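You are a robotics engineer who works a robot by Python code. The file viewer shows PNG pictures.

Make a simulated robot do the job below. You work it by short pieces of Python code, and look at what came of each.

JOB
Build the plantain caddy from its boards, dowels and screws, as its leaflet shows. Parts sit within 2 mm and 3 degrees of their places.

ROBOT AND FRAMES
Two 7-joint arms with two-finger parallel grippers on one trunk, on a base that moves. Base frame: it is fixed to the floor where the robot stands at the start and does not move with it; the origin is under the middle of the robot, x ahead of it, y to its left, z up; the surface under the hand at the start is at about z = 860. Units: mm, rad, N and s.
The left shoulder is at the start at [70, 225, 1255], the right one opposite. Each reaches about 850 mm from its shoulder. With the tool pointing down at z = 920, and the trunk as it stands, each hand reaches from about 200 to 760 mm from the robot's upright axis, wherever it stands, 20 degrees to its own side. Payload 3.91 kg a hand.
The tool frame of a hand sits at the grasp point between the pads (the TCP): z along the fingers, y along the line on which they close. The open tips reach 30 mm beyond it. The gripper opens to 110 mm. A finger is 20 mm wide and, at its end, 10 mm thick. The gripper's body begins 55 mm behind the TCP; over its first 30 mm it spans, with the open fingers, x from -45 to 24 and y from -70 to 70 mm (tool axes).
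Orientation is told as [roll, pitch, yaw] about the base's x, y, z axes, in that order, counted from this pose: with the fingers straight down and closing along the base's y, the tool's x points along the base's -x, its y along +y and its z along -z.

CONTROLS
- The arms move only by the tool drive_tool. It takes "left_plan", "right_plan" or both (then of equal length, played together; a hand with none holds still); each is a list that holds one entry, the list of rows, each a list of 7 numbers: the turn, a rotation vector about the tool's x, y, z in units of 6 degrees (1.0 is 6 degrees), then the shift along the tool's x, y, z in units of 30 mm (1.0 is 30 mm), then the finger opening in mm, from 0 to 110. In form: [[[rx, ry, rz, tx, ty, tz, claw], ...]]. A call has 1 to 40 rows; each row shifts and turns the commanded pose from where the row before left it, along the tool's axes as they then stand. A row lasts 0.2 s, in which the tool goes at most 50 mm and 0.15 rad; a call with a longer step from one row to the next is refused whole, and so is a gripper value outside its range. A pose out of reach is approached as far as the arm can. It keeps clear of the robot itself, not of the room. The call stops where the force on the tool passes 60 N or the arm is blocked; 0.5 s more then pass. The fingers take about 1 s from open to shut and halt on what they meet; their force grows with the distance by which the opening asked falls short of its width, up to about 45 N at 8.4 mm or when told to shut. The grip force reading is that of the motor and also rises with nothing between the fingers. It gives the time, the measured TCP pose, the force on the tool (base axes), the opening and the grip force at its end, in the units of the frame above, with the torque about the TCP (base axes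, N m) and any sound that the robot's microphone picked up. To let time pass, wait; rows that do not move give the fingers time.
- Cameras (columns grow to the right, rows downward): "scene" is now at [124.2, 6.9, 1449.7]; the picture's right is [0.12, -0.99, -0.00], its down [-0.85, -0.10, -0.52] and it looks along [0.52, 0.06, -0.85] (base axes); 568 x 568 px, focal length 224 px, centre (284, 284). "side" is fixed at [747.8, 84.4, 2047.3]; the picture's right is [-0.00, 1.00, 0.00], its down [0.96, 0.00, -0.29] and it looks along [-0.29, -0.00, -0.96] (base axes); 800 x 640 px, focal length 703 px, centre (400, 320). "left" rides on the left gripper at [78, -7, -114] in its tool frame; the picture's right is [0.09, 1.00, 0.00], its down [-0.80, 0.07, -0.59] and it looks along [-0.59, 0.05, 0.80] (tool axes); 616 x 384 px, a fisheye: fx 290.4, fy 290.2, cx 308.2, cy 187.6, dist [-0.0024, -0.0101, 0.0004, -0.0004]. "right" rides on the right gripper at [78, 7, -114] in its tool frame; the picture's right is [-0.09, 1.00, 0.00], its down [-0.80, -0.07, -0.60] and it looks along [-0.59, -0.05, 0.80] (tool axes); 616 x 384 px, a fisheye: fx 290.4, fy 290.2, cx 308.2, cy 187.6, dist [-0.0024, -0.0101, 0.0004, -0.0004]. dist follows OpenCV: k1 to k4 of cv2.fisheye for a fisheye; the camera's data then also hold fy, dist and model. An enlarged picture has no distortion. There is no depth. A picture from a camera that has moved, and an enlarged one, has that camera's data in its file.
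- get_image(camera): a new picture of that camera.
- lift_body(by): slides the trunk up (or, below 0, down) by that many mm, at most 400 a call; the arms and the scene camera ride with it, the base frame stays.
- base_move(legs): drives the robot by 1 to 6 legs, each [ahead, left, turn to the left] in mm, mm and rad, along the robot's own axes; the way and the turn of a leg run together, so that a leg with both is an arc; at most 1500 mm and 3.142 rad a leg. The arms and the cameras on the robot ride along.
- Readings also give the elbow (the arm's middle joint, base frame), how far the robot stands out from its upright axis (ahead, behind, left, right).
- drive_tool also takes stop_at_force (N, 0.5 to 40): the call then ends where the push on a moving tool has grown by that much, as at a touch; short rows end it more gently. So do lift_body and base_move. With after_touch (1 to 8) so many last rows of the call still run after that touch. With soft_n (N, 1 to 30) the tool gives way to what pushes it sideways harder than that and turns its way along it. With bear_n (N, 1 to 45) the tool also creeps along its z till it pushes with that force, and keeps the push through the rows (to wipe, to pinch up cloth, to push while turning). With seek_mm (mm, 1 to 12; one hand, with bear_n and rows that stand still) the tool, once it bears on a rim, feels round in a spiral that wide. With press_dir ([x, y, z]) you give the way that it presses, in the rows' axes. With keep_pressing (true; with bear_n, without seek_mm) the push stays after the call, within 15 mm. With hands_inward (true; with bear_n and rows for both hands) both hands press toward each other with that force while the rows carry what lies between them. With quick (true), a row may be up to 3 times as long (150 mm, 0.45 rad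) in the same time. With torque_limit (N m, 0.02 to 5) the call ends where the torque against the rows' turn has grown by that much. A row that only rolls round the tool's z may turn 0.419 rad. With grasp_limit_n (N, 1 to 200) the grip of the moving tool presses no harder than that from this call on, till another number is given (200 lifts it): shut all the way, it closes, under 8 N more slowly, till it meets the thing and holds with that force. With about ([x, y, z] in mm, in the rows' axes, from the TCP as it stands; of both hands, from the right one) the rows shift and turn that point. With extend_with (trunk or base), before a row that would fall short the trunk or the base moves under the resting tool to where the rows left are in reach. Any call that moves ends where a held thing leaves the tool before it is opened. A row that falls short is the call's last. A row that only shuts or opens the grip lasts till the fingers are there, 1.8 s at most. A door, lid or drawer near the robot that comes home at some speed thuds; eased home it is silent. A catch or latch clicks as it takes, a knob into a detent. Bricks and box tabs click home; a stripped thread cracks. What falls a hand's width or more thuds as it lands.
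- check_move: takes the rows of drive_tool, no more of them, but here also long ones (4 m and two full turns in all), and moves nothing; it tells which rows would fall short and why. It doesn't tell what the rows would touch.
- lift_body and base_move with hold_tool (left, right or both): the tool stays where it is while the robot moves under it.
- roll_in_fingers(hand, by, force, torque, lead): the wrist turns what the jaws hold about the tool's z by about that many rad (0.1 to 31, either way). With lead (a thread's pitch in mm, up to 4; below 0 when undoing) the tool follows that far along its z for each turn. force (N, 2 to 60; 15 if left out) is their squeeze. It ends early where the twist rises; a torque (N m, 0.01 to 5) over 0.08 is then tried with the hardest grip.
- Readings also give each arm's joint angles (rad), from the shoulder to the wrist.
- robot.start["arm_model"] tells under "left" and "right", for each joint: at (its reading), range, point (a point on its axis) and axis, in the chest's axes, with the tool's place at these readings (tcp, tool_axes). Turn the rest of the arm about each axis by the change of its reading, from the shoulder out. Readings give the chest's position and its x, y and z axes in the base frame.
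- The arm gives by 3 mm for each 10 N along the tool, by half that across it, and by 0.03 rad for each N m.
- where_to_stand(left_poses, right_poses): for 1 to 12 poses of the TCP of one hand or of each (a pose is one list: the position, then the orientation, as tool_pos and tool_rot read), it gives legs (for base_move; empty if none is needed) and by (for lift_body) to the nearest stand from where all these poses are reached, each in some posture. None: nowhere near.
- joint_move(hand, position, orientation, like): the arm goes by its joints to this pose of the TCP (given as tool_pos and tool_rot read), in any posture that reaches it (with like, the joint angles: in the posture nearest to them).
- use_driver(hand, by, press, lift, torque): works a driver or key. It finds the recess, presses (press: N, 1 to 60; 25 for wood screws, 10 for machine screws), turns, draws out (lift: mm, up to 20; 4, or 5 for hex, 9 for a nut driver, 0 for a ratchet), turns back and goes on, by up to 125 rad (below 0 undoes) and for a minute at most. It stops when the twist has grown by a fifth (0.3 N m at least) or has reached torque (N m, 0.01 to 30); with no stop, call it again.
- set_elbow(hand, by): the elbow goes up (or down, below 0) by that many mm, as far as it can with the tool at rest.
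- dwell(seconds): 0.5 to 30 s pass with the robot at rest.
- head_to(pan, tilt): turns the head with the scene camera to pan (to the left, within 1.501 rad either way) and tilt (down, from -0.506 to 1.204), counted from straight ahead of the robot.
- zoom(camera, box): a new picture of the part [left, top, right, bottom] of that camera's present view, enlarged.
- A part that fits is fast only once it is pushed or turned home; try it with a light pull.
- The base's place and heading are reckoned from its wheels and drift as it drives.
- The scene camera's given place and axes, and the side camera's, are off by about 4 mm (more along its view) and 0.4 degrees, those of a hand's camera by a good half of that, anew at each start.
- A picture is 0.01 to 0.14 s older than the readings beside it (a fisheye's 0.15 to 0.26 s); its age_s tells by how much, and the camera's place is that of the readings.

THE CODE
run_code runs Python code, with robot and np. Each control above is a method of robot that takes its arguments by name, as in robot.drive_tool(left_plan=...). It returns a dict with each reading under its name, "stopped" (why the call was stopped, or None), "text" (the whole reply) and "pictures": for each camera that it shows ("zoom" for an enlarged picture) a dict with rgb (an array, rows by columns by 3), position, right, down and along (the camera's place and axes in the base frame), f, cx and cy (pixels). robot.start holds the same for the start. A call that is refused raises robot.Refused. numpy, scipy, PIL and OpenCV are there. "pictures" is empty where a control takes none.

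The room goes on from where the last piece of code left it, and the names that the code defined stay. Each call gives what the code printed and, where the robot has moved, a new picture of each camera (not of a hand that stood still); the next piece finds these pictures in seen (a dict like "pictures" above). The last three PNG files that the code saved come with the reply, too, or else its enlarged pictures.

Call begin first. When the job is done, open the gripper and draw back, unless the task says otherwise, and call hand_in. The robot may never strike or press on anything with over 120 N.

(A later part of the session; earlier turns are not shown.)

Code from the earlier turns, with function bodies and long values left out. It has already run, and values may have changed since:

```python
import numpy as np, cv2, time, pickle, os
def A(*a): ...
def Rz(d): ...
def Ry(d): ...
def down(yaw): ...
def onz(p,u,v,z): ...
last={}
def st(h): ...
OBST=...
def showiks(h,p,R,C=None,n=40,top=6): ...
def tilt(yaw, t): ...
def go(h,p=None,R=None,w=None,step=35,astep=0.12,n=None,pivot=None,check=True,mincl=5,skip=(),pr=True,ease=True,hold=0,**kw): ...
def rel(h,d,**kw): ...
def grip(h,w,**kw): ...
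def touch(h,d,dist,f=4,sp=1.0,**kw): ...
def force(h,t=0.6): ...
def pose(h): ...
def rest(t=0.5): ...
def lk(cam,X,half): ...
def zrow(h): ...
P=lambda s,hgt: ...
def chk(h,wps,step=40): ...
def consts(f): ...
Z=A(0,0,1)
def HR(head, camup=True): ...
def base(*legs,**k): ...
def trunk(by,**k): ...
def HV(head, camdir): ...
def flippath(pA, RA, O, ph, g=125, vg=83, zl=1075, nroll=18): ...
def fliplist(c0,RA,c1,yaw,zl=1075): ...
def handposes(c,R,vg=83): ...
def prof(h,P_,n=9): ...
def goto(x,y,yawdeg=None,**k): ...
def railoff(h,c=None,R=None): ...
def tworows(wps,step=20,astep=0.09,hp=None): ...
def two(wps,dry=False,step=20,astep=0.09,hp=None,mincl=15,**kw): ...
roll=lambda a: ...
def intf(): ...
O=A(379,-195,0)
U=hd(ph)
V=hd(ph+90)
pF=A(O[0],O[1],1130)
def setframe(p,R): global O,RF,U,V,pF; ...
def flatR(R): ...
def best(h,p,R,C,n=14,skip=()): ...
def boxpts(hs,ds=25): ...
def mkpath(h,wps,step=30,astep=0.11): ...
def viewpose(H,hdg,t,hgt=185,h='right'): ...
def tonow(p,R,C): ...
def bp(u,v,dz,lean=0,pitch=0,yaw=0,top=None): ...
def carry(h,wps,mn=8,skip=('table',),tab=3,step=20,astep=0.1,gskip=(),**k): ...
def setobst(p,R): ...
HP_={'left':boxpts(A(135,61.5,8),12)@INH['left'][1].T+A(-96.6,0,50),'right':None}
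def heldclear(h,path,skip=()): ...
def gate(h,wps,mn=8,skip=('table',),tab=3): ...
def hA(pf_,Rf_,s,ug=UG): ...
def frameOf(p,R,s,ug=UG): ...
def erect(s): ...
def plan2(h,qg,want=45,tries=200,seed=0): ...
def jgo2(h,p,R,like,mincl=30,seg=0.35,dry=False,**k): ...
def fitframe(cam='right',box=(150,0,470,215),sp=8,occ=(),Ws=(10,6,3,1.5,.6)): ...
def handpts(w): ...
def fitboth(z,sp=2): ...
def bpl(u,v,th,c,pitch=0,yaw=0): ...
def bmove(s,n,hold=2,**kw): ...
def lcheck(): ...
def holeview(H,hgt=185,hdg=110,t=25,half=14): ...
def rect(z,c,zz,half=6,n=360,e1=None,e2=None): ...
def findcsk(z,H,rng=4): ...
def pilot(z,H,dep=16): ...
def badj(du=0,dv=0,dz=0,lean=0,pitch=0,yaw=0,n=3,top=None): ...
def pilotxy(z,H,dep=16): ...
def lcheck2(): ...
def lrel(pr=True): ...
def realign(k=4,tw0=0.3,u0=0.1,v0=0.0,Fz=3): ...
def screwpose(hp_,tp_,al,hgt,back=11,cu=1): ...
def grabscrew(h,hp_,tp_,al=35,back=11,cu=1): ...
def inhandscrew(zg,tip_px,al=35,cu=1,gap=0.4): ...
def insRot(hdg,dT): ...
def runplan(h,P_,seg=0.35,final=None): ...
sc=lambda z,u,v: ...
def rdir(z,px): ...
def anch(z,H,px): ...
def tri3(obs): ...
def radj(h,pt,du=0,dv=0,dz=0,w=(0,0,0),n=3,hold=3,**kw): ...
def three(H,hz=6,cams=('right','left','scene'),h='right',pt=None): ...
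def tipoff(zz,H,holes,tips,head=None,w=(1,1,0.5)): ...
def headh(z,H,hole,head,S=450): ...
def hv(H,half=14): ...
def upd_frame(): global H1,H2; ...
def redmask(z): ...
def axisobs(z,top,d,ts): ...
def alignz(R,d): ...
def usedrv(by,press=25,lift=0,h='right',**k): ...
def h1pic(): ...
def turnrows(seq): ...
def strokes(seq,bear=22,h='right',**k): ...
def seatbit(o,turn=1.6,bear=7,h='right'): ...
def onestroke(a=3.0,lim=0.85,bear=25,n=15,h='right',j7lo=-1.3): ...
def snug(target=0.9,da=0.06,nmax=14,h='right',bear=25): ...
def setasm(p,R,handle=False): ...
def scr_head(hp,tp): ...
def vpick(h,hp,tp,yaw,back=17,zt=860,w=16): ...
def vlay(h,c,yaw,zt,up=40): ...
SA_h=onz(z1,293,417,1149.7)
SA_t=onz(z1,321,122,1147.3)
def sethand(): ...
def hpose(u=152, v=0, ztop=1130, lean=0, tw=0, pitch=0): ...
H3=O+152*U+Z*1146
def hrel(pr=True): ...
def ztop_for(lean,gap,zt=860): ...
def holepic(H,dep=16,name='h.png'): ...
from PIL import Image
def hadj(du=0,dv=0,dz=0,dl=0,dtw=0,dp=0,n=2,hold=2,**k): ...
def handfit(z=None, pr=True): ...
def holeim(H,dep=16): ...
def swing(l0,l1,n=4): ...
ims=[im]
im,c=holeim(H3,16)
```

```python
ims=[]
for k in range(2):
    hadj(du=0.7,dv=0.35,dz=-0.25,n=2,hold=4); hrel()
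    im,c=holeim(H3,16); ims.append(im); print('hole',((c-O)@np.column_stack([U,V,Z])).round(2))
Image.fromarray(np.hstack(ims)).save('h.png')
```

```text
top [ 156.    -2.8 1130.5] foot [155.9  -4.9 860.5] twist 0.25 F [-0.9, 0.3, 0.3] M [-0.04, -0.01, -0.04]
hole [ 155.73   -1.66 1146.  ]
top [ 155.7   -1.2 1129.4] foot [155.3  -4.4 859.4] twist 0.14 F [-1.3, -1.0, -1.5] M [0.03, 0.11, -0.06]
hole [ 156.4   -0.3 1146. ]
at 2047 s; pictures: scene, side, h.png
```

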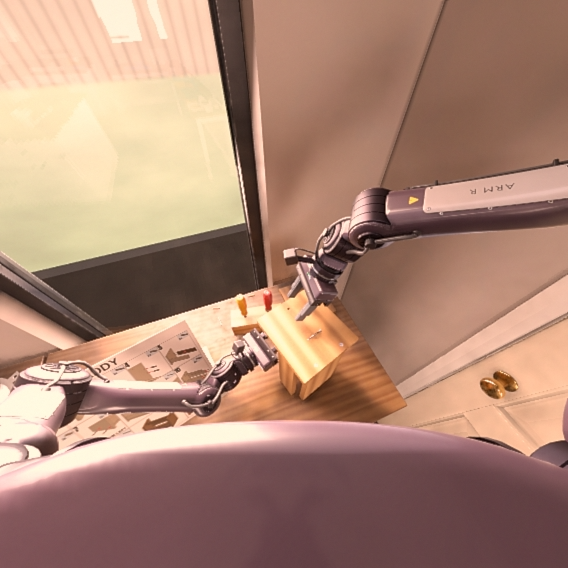

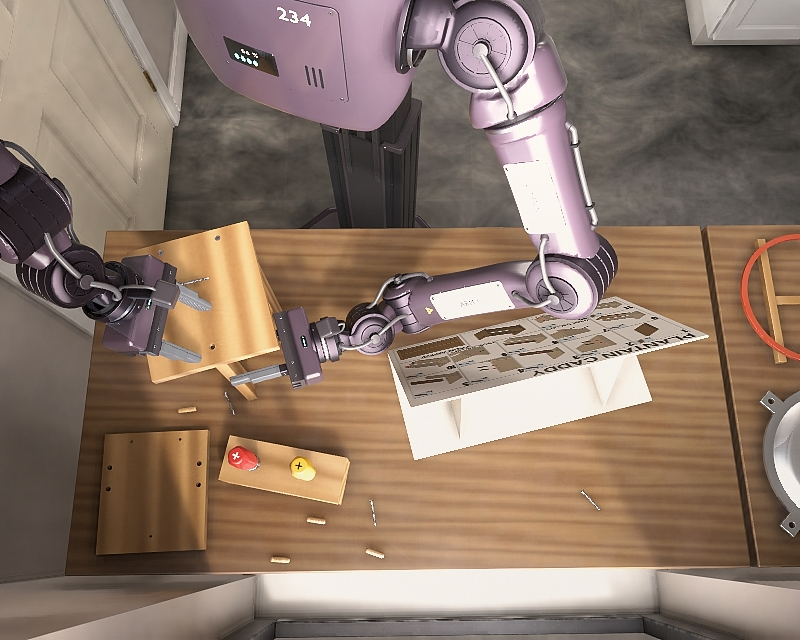

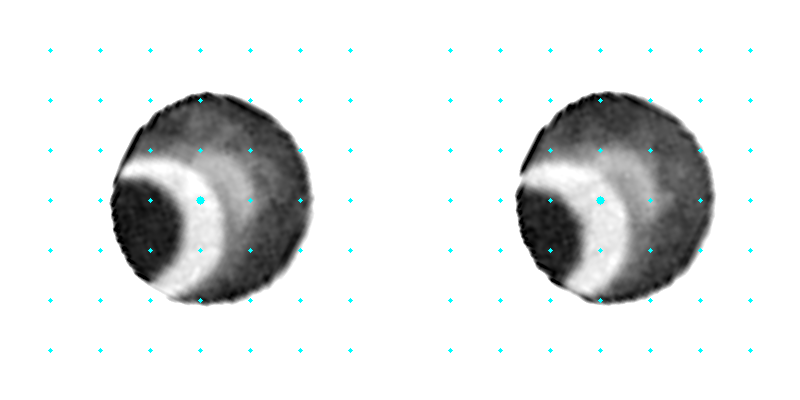

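```python
grip('left',43); rest(0.6); hrel()
im,c=holeim(H3,16); print('hole',((c-O)@np.column_stack([U,V,Z])).round(2))
Image.fromarray(im).save('h.png')
H3c=c.copy()
x=fitframe('right',sp=5)
```

```text
top [ 157.4   -2.  1130. ] foot [156.6  -5.1 860. ] twist 0.08 F [-0.3, 0.1, -0.7] M [-0.02, 0.01, 0.02]
hole [ 156.38    0.08 1146.  ]
fit n [80] in 0.94 d [4.08 1.89 0.7 ] rot [ 0.09 -0.08 -0.31] sd [0.06 0.08 0.18] [0.15 0.14 0.05]
[ 365.85 -197.41 1129.61] 17.50929092342571
at 2048 s; pictures: scene, left, side, h.png
```

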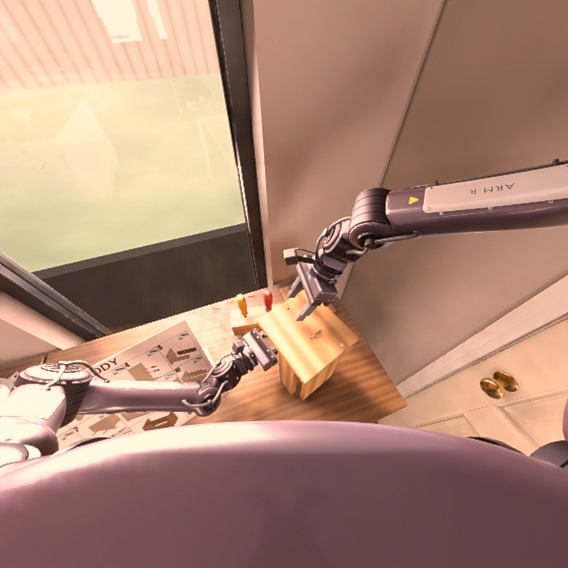

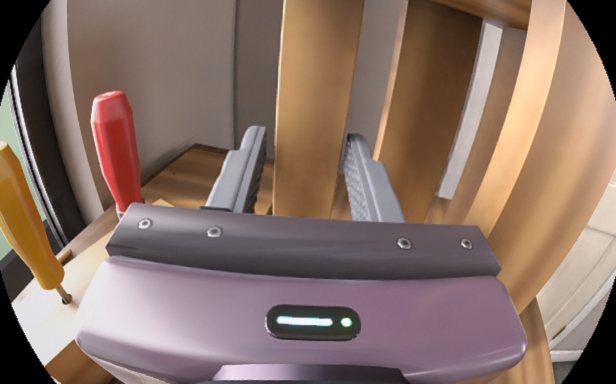

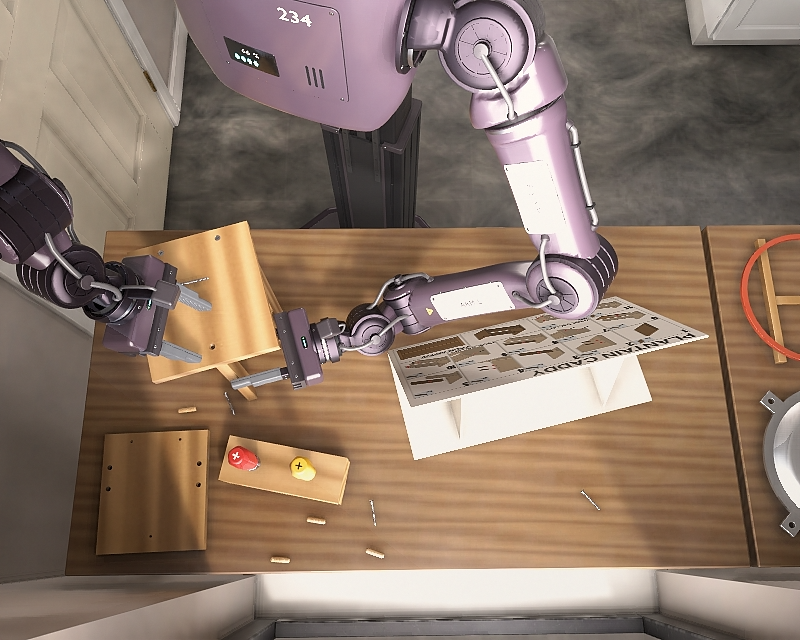

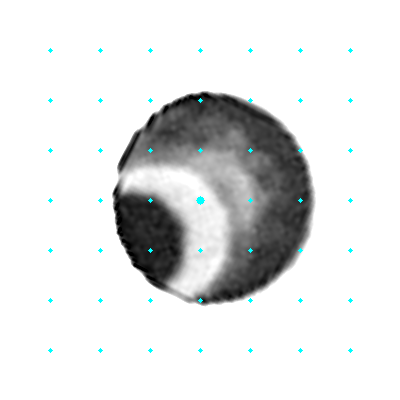

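```python
setframe(x[1],flatR(x[2])); setasm(pF,RF,True); ph=np.degrees(np.arctan2(U[1],U[0]))
H3=H3c.copy(); print(H3,O+152*U)
hp_=SA_h+A(4,2,0); tp_=SA_t+A(4,2,0)
pp,RR=screwpose(hp_,tp_,35,286+40)
HP_['right']=handpts(16)
p,R=pose('right')
wps=[(p+Z*20,R),(pp+Z*10,RR),(pp,RR)]
chk('right',wps)
carry('right',wps,step=14,astep=0.08,w=16)
rest(0.8)
z1=lk('right',(hp_+tp_)/2,35)
```

```text
[ 510.72 -151.68 1146.  ] [ 510.81 -151.68    0.  ]
5 every row is in reach {'ok': True, 'cl': (98, 'A19'), 'sc': 135, 'mg': 0.24}
gate ([(20, 'A'), (27, 'oarm'), (38, 'hand')], 1166)
right p [ 427.  -202.2 1215.5] z [-0.165, 0.55, -0.819] y [0.958, 0.287, 0.0] F [0.5, -0.1, 0.1] M [-0.02, -0.04, 0.02] w 15.8 g 0.1 | q [2.09, 0.78, -2.2, 2.05, -0.78, 0.69, -2.39] el [218.0, -490.0, 1540.0]
at 2053 s; pictures: scene, right, side, 2481_zoom.png
```

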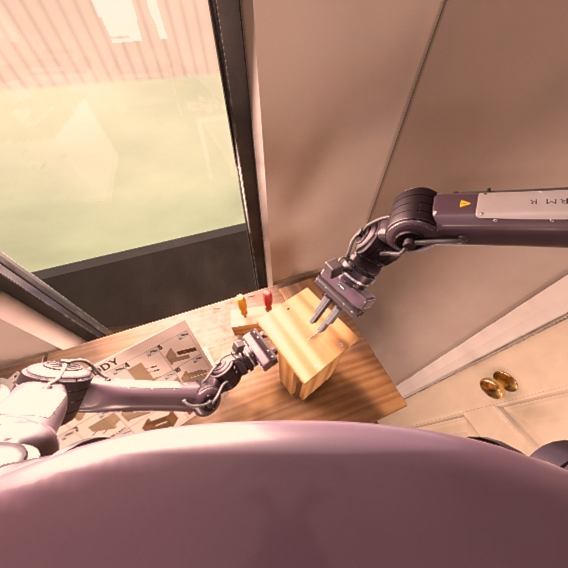

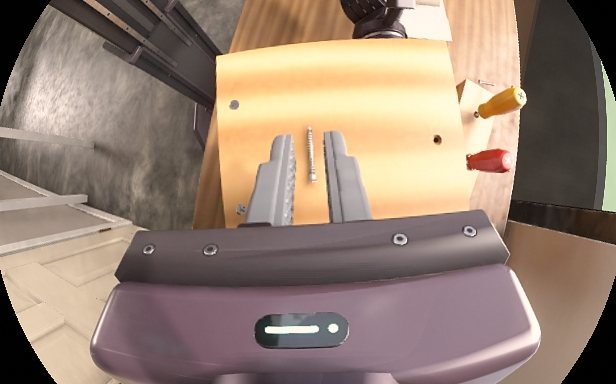

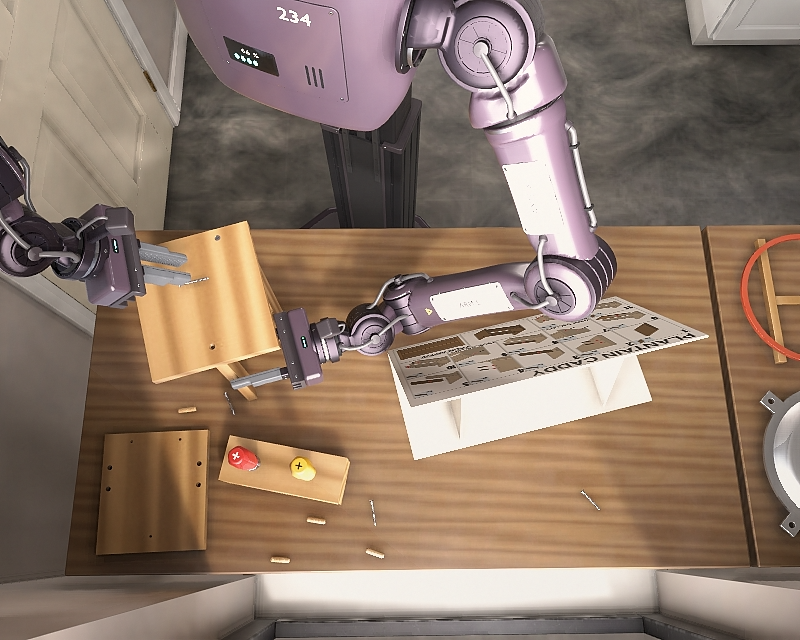

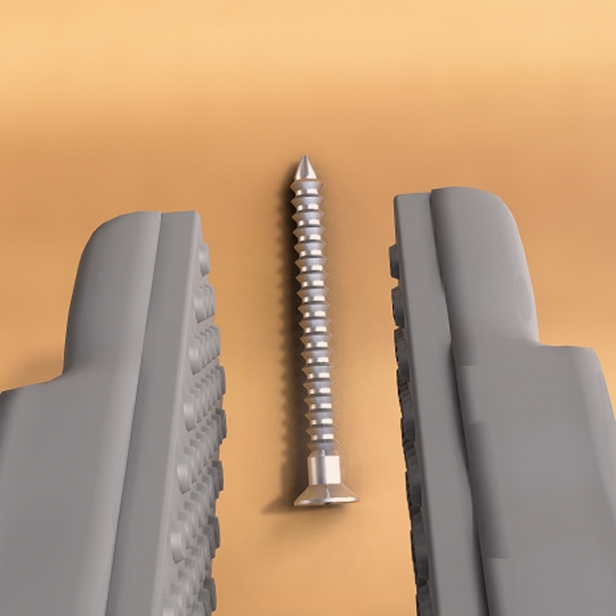

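```python
def grabscrew2(h,hp,tp,zt,al=35,back=11,up=30):
    p,R=screwpose(hp,tp,al,zt-860+3.5,back,1)
    go(h,p,R,w=16,step=7,check=False,hold=2,pr=False)
    r=touch(h,(0,0,-1),8,f=2.5,sp=0.6)
    assert r['stopped'],'no touch'
    rest(0.6); F=last[h+'_force'][2]
    rel(h,A(0,0,0.2+max(0,F)*0.3),pr=False,hold=2,check=False)
    st(h); grip(h,0); st(h)
    rel(h,A(0,0,up),n=6,hold=2,check=False)
    p,R=pose(h)
    return lk(h,p+R@A(2,0,35),30)
hp_=onz(z1,327,503,1149.7); tp_=onz(z1,304,155,1147.3); print(hp_,tp_,np.linalg.norm(hp_-tp_))
zg=grabscrew2('right',hp_,tp_,1146)
```

```text
[ 425.56 -204.42 1149.7 ] [ 413.93 -164.99 1147.3 ] 41.18066024429409
  >> stopped in row 11 (right hand): the force on the tool changed by as much as was asked; the commanded pose now lies on the row's line, as far along as the tool got
right p [ 423.8 -201.6 1177.8] z [-0.162, 0.55, -0.819] y [0.96, 0.28, -0.002] F [-0.1, 0.5, -0.5] M [0.0, 0.01, -0.02] w 15.8 g 0.1 | q [2.0, 0.76, -2.23, 2.03, -0.73, 0.61, -2.43] el [231.0, -488.0, 1523.0] 
right p [ 424.2 -202.2 1175.1] z [-0.161, 0.552, -0.819] y [0.96, 0.279, -0.001] F [-0.8, 0.0, 0.4] M [0.0, 0.03, -0.04] w 2.1 g 45.1 | q [1.99, 0.76, -2.23, 2.03, -0.73, 0.61, -2.43] el [231.0, -488.0, 1523.0] 
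right p [ 424.4 -201.8 1205.1] z [-0.162, 0.552, -0.818] y [0.96, 0.28, -0.002] F [0.1, -0.6, 0.2] M [-0.02, 0.02, 0.02] w 2.1 g 45.2 | q [2.05, 0.79, -2.2, 2.05, -0.78, 0.66, -2.4] el [221.0, -490.0, 1532.0]
at 2062 s; pictures: scene, right, side, 2489_zoom.png
```

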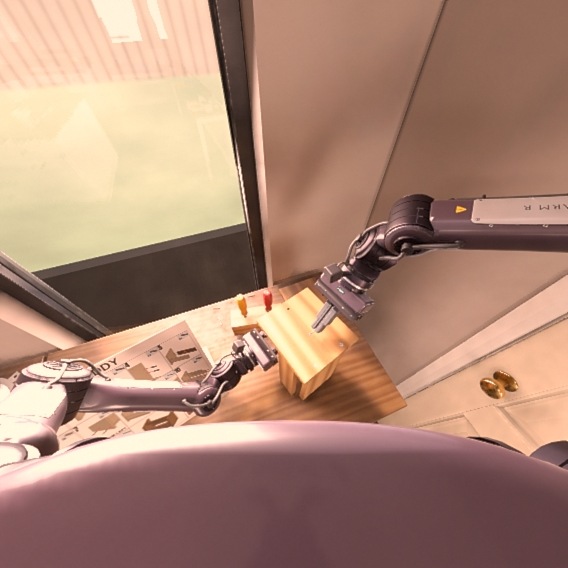

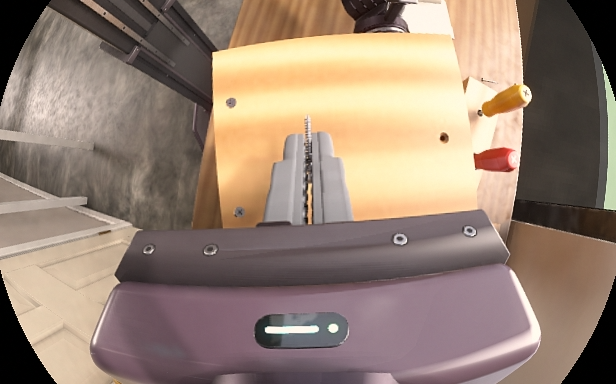

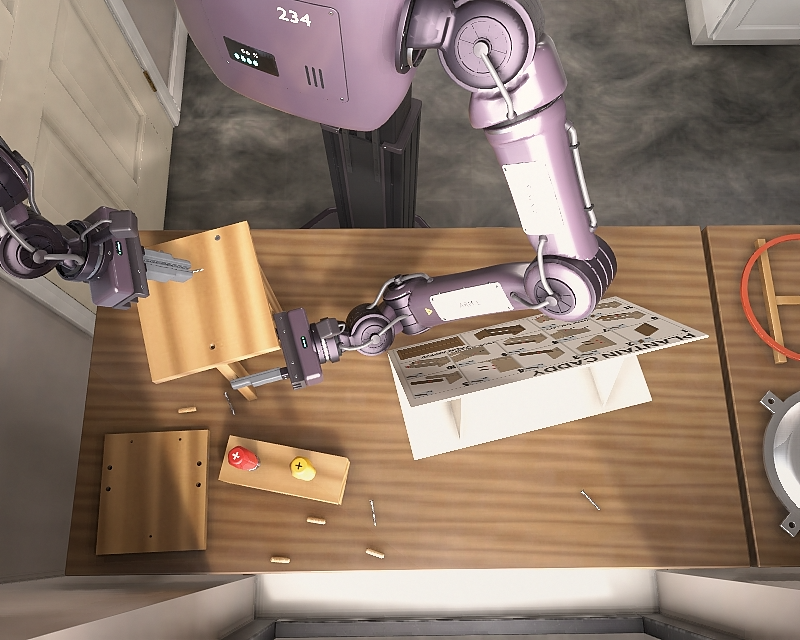

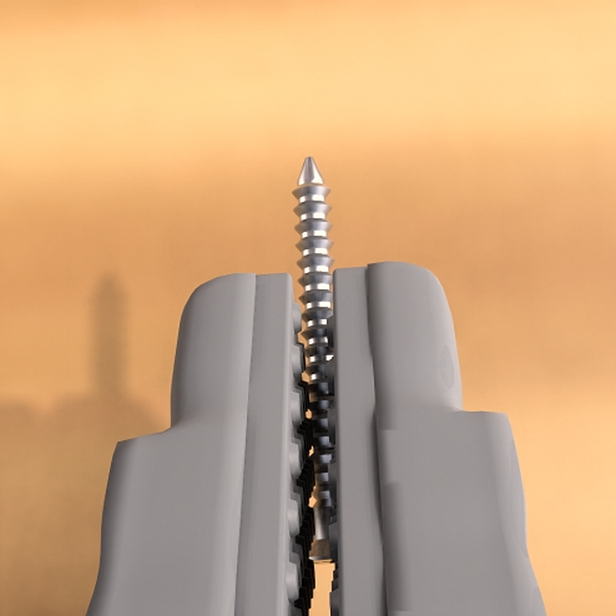

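```python
tT,dT=inhandscrew(zg,(309,156)); print(tT,dT)
for hdg in (ph+90,ph+75,ph+60):
    Ri=insRot(hdg,dT); pi_=H3+Z*12-Ri@tT
    print(round(hdg),pi_.round(0),(Ri@dT).round(2)); showiks('right',pi_,Ri,top=2)
Ri=insRot(ph+85,dT); pi_=H3+Z*12-Ri@tT
HP_['right']=np.vstack([handpts(3),[tT-dT*s for s in np.linspace(0,41,8)]])
p,R=pose('right')
pm=A(470,-215,1290)
Rm=R@Ry(10)
print(Rm.round(2))
wps=[(A(440,-210,1280),R),(pm,R@Rz(60)),(pm,R@Rz(120)),(pi_+Z*70,Ri),(pi_,Ri)]
chk('right',wps); print(gate('right',wps))
```

```text
[15.22  0.2  45.83] [0.79 0.   0.62]
108 [ 519. -177. 1198.] [ 0. -0. -1.]
  q [1.71, 0.57, -1.97, 1.52, -0.82, 0.97, 0.56] mg 0.59 el [294.0, -460.0, 1469.0] (73, 'A15') 188
  q [1.84, 0.54, -2.19, 1.56, -0.51, 1.03, 0.74] mg 0.38 el [294.0, -454.0, 1500.0] (73, 'A15') 183
93 [ 512. -178. 1198.] [ 0. -0. -1.]
  q [1.81, 0.72, -2.14, 1.76, -0.44, 0.78, 0.95] mg 0.43 el [253.0, -488.0, 1488.0] (69, 'A18') 191
  q [1.28, 0.76, -1.37, 1.67, -1.11, 0.58, 0.61] mg 0.35 el [243.0, -490.0, 1379.0] (69, 'A18') 195
78 [ 505. -178. 1198.] [-0. -0. -1.]
  q [1.82, 0.87, -2.14, 1.94, -0.36, 0.51, 1.14] mg 0.42 el [216.0, -508.0, 1482.0] (58, 'A18') 175
  q [1.98, 0.78, -2.37, 1.95, -0.16, 0.53, 1.24] mg 0.19 el [228.0, -495.0, 1516.0] (58, 'A18') 175
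[[-0.2   0.96 -0.2 ]
 [ 0.68  0.28  0.68]
 [ 0.71 -0.   -0.71]]
29 every row is in reach {'ok': True, 'cl': (73, 'A18'), 'sc': 143, 'mg': 0.3}
([(12, 'A'), (20, 'oarm'), (28, 'hand')], 1158)
at 2062 s; pictures: scene, side
```

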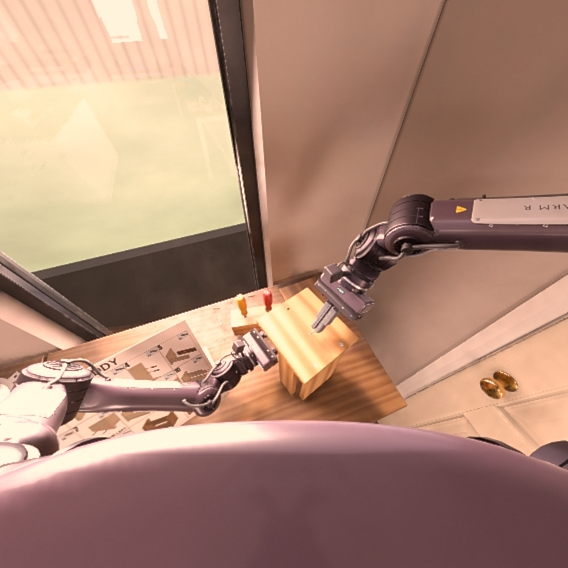

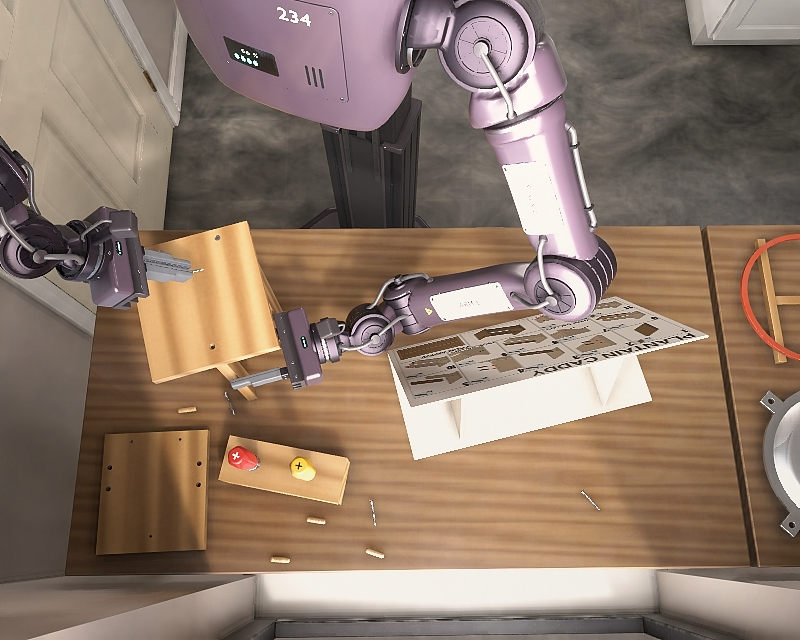

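```python
carry('right',wps[:-1],step=20,astep=0.12)
go('right',pi_,Ri,step=10,hold=2,check=False)
rest(0.8)
z_r=lk('right',H3+Z*10,22); z_sc=lk('scene',H3+Z*10,30); z_sd=lk('side',H3+Z*10,40)
```

```text
gate ([(35, 'A'), (62, 'botb'), (68, 'rail1')], 1181)
right p [ 519.8 -177.4 1268.4] z [-0.17, 0.775, -0.608] y [-0.976, -0.217, -0.003] F [0.0, 0.0, 0.0] M [0.04, 0.02, -0.02] w 2.1 g 44.8 | q [1.6, 0.68, -1.58, 1.61, -1.13, 0.85, 0.58] el [269.0, -481.0, 1448.0] 
right p [ 513.8 -177.6 1198.1] z [-0.171, 0.763, -0.623] y [-0.976, -0.22, -0.001] F [0.7, -0.1, 1.2] M [0.02, 0.01, -0.02] w 2.1 g 45.4 | q [1.53, 0.67, -1.7, 1.58, -1.02, 0.79, 0.52] el [273.0, -476.0, 1428.0]
at 2075 s; pictures: scene, right, side, 2503_zoom.png, 2505_zoom.png, 2506_zoom.png
```

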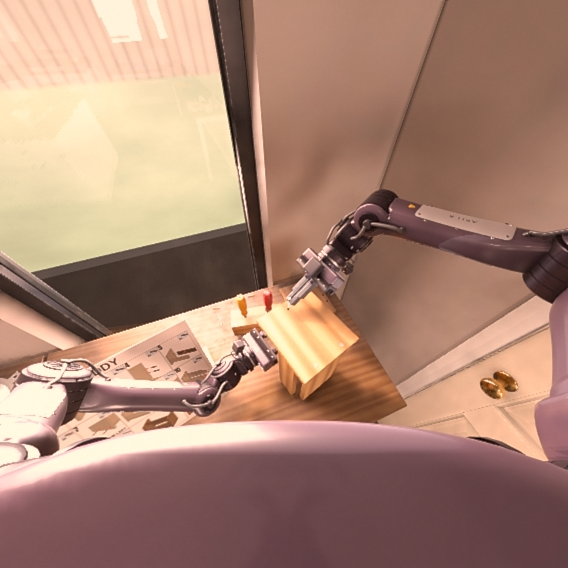

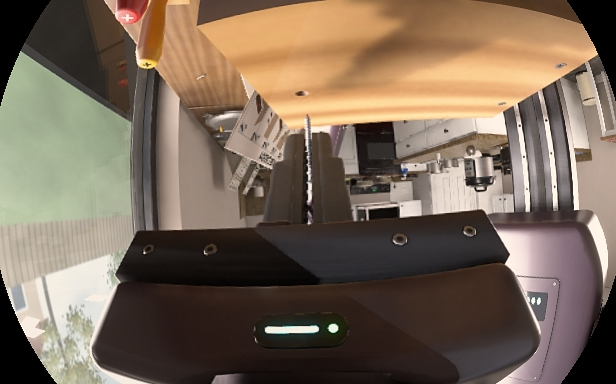

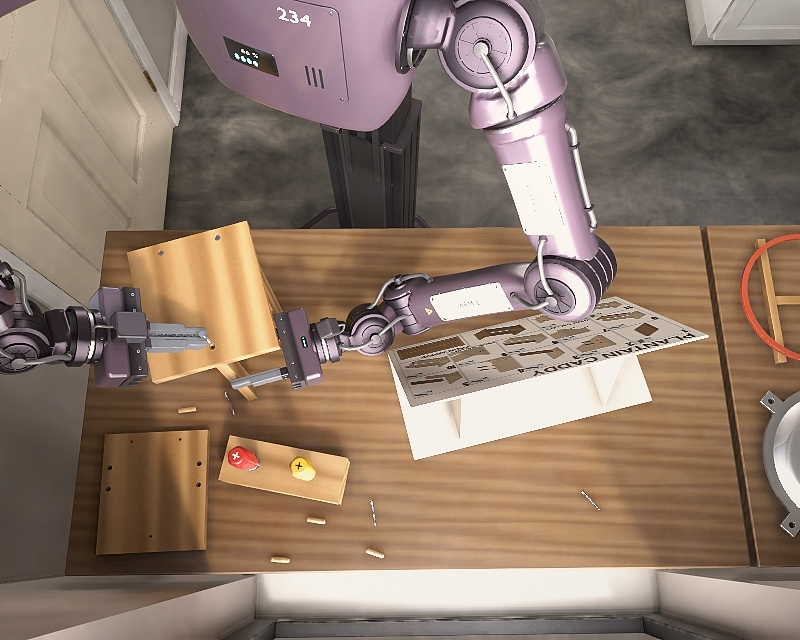

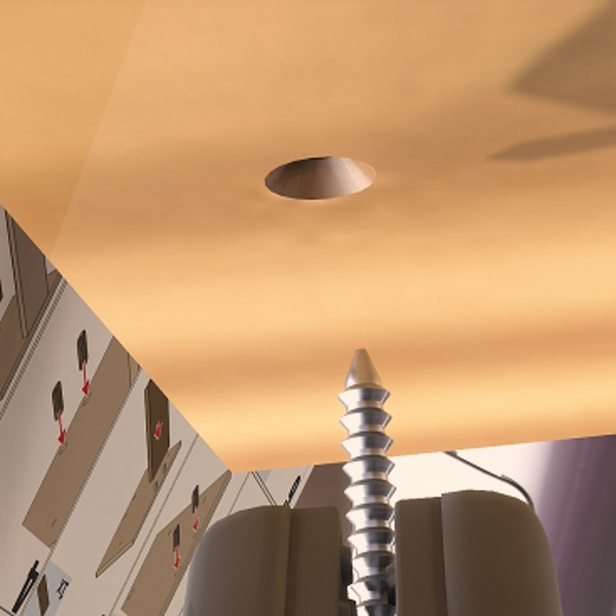

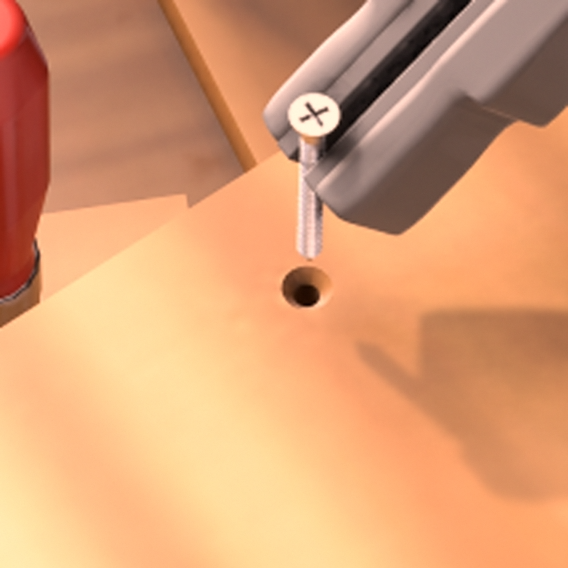

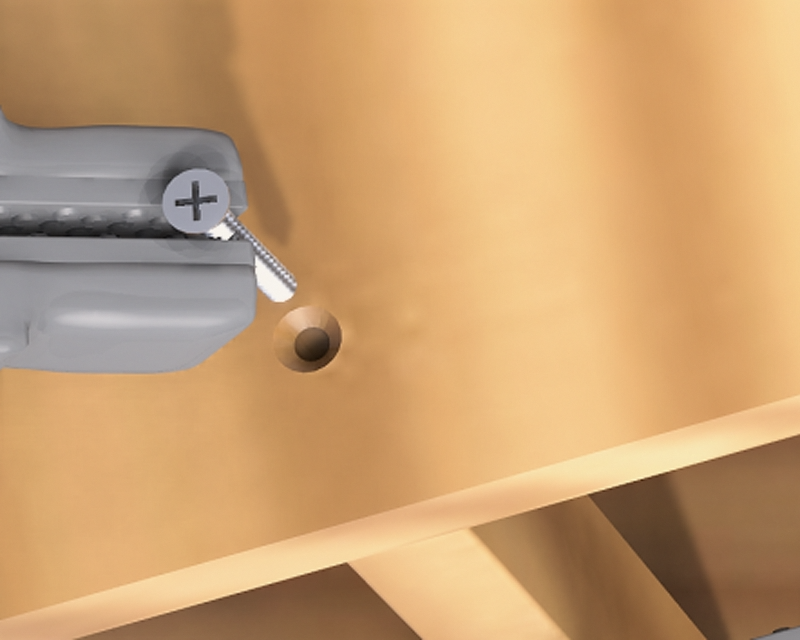

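```python
zz=[z_r,z_sc,z_sd]; holes=[(320,178),(307,287),(308,339)]
o=tipoff(zz,H3,holes,[(361,349),(310,260),(290,298)],w=(1,1,0.5))
oh=tipoff(zz[1:],H3,holes[1:],[(314,114),(196,200)],w=(1,1))
print(oh-o)
```

```text
tip [-2.25  1.62 12.89] [0.36, 0.49, 0.56]
tip (first two) [-2.41  1.76 12.99] [0.39, 0.39]
tip [-3.65  1.34 52.66] [0.93, 0.93]
[-1.39 -0.28 39.77]
at 2075 s; pictures: none, as the robot has not moved
```

```python
rel('right',-U*o[0]-V*o[1]+Z*(2-o[2]),n=4,hold=3,check=False)
rest(0.6)
z_r=lk('right',H3+Z*5,22); z_sc=lk('scene',H3+Z*10,30); z_sd=lk('side',H3+Z*10,40)
```

```text
right p [ 517.  -178.6 1186.3] z [-0.171, 0.763, -0.624] y [-0.976, -0.218, -0.0] F [-0.3, -0.1, 1.5] M [0.05, -0.01, 0.01] w 2.1 g 45.1 | q [1.52, 0.65, -1.71, 1.56, -1.01, 0.79, 0.5] el [274.0, -473.0, 1426.0]
at 2077 s; pictures: scene, right, side, 2510_zoom.png, 2512_zoom.png, 2513_zoom.png
```

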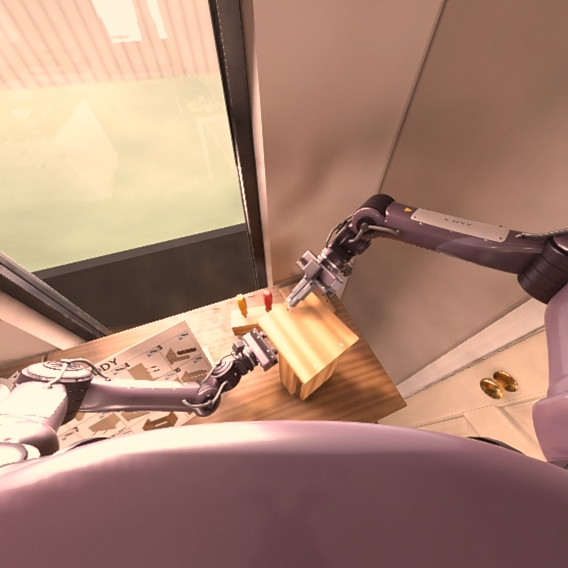

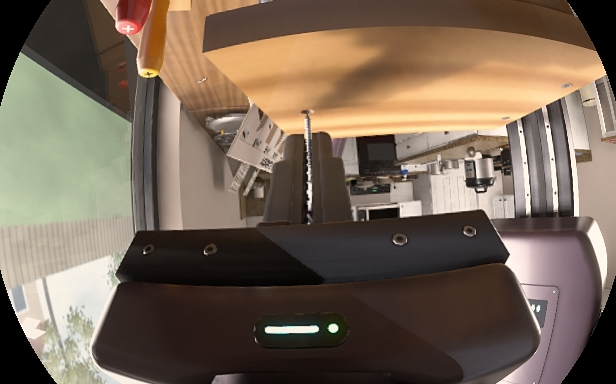

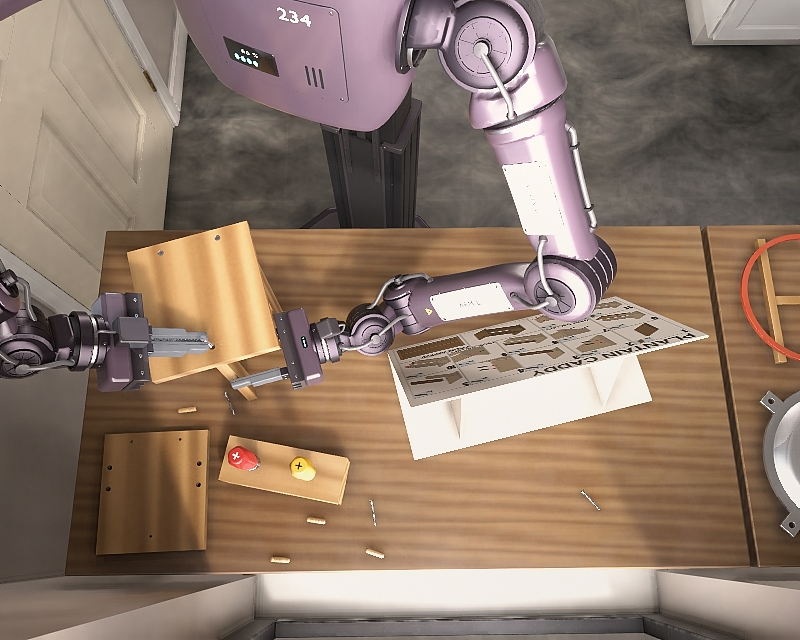

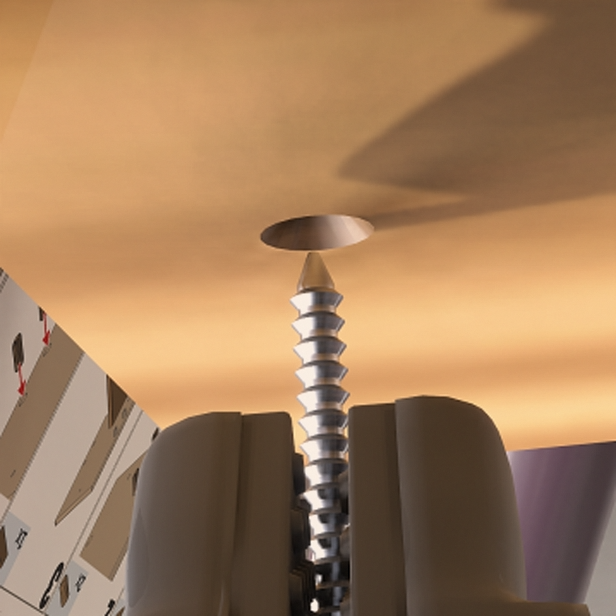

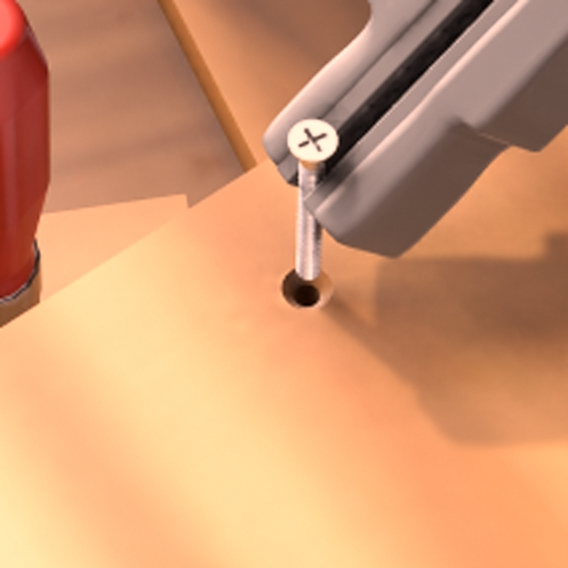

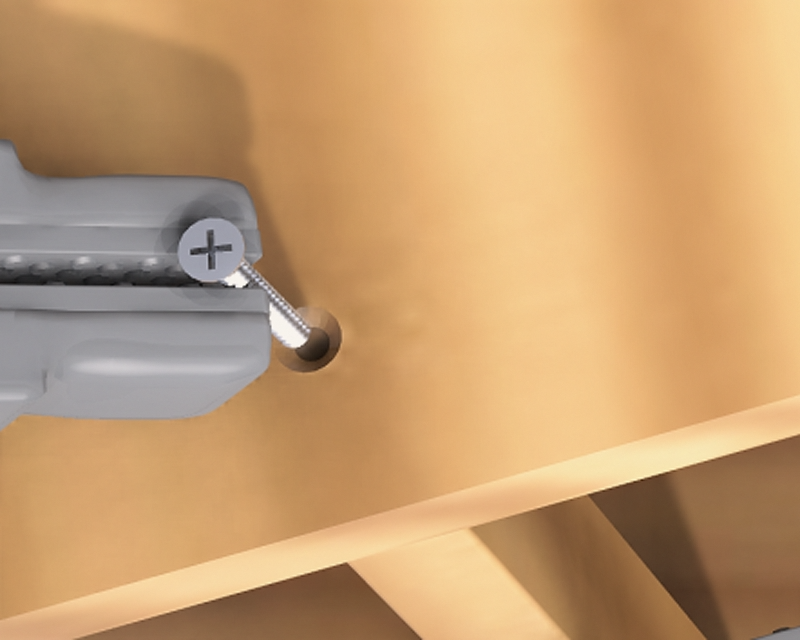

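```python
r=rel('right',-U*0.4+Z*(-11.2),n=14,hold=1,check=False,stop_at_force=3)
rest(0.5); st('right')
z_r=lk('right',H3+Z*5,22)
if not (r and r['stopped']):
    grip('right',6.5); rest(0.6); grip('right',18); rest(0.6)
    z_r=lk('right',H3+Z*12,22); z_sc=lk('scene',H3+Z*10,30)
```

```text
right p [ 516.7 -179.1 1175.8] z [-0.173, 0.763, -0.622] y [-0.976, -0.22, 0.001] F [-1.4, -0.5, 0.6] M [0.0, 0.0, 0.01] w 2.1 g 45.0 | q [1.5, 0.64, -1.72, 1.54, -1.0, 0.78, 0.49] el [277.0, -473.0, 1420.0] 
right p [ 516.7 -179.1 1175.8] z [-0.175, 0.763, -0.622] y [-0.975, -0.223, 0.002] F [-0.8, -0.3, -0.3] M [0.02, 0.04, 0.02] w 2.1 g 45.0 | q [1.5, 0.64, -1.72, 1.54, -1.0, 0.78, 0.49] el [277.0, -473.0, 1420.0]
at 2083 s; pictures: scene, right, side, 2517_zoom.png, 2522_zoom.png, 2524_zoom.png
```

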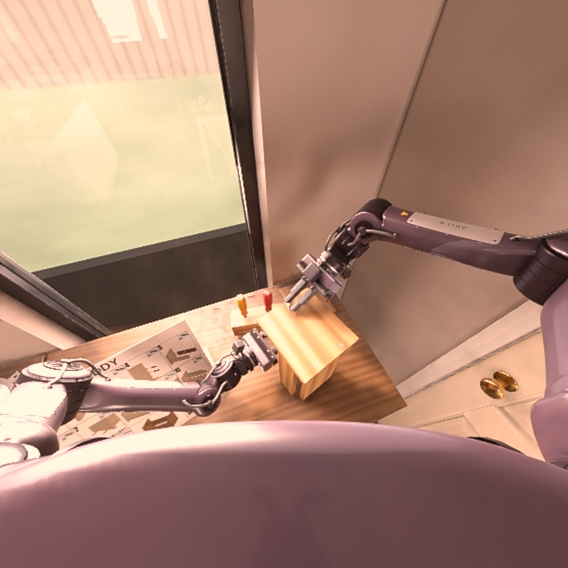

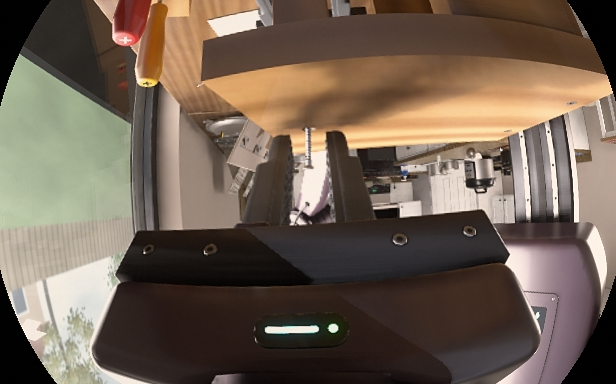

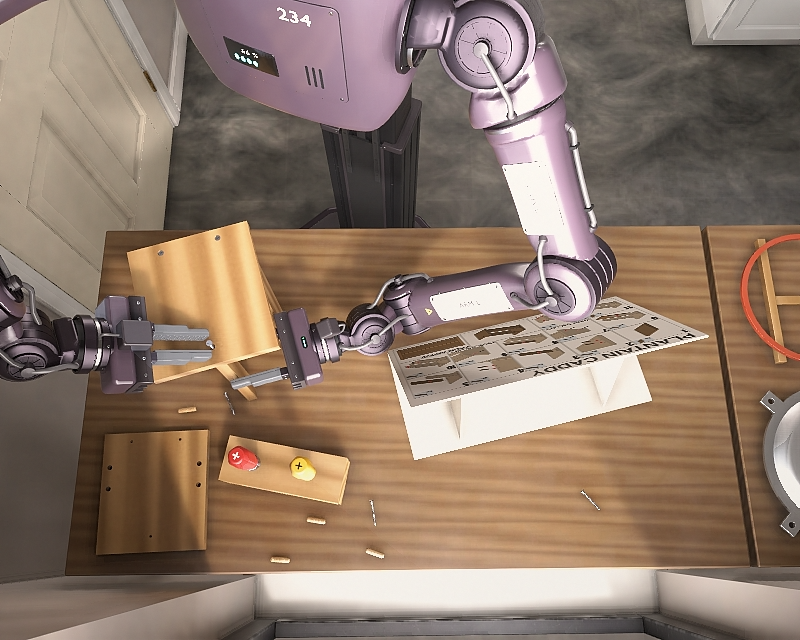

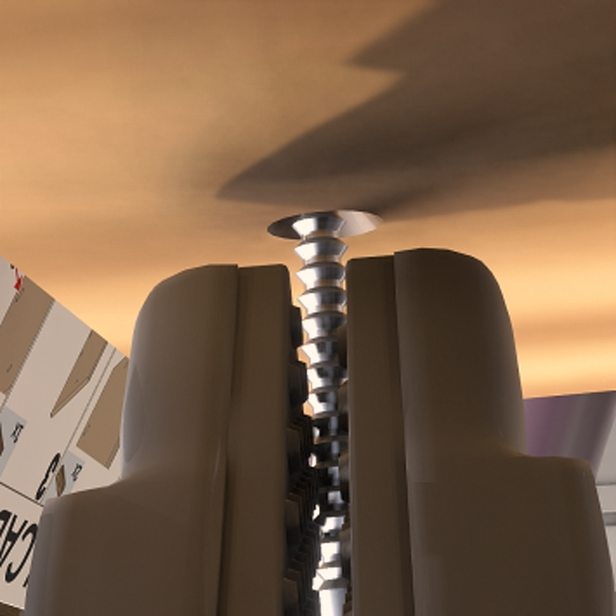

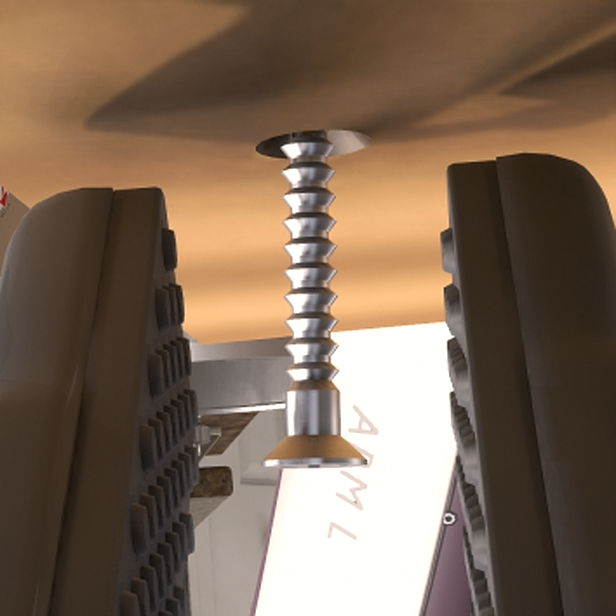

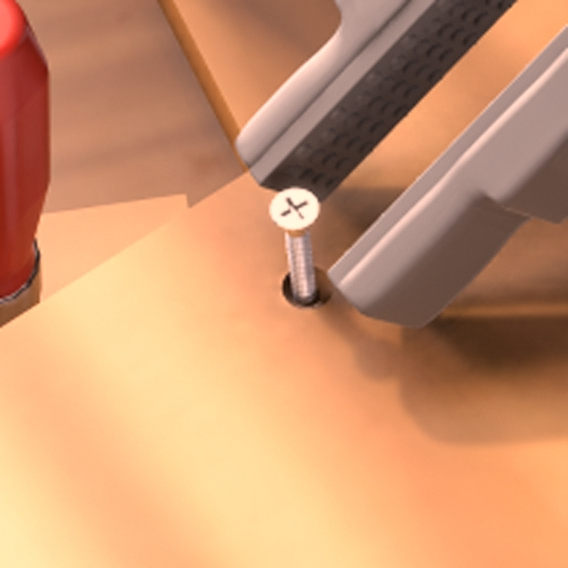

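```python
p,R=pose('right')
OBST['scr3']=(H3+Z*12,np.eye(3),A(4,4,13))
HP_['right']=handpts(62)
go('right',p-R[:,2]*45+Z*10,R,w=18,step=10,check=False,pr=False)
wps=[(A(550,-215,1265),tilt(110,30)),(A(640,-135,1250),down(125)),(A(644,-128,1135),down(125))]
chk('right',wps)
carry('right',wps,step=22,w=62)
rest(0.8)
z_r=lk('right',A(644,-128,1000),75); z_l=lk('left',A(644,-128,990),85); z_sc=lk('scene',A(644,-128,990),85)
```

```text
11 every row is in reach {'ok': True, 'cl': (68, 'A15'), 'sc': 85, 'mg': 0.17}
gate ([(46, 'A'), (54, 'scr3'), (60, 'drivers')], 1105)
right p [ 642.5 -127.8 1134.3] z [-0.002, -0.003, -1.0] y [-0.816, -0.578, 0.003] F [-0.4, 0.6, 0.0] M [0.02, -0.01, 0.02] w 61.6 g 0.1 | q [1.8, -0.2, -2.19, 1.01, -1.1, 0.53, 0.32] el [390.0, -261.0, 1493.0]
at 2092 s; pictures: scene, right, side, 2535_zoom.png, 2536_zoom.png, 2538_zoom.png
```

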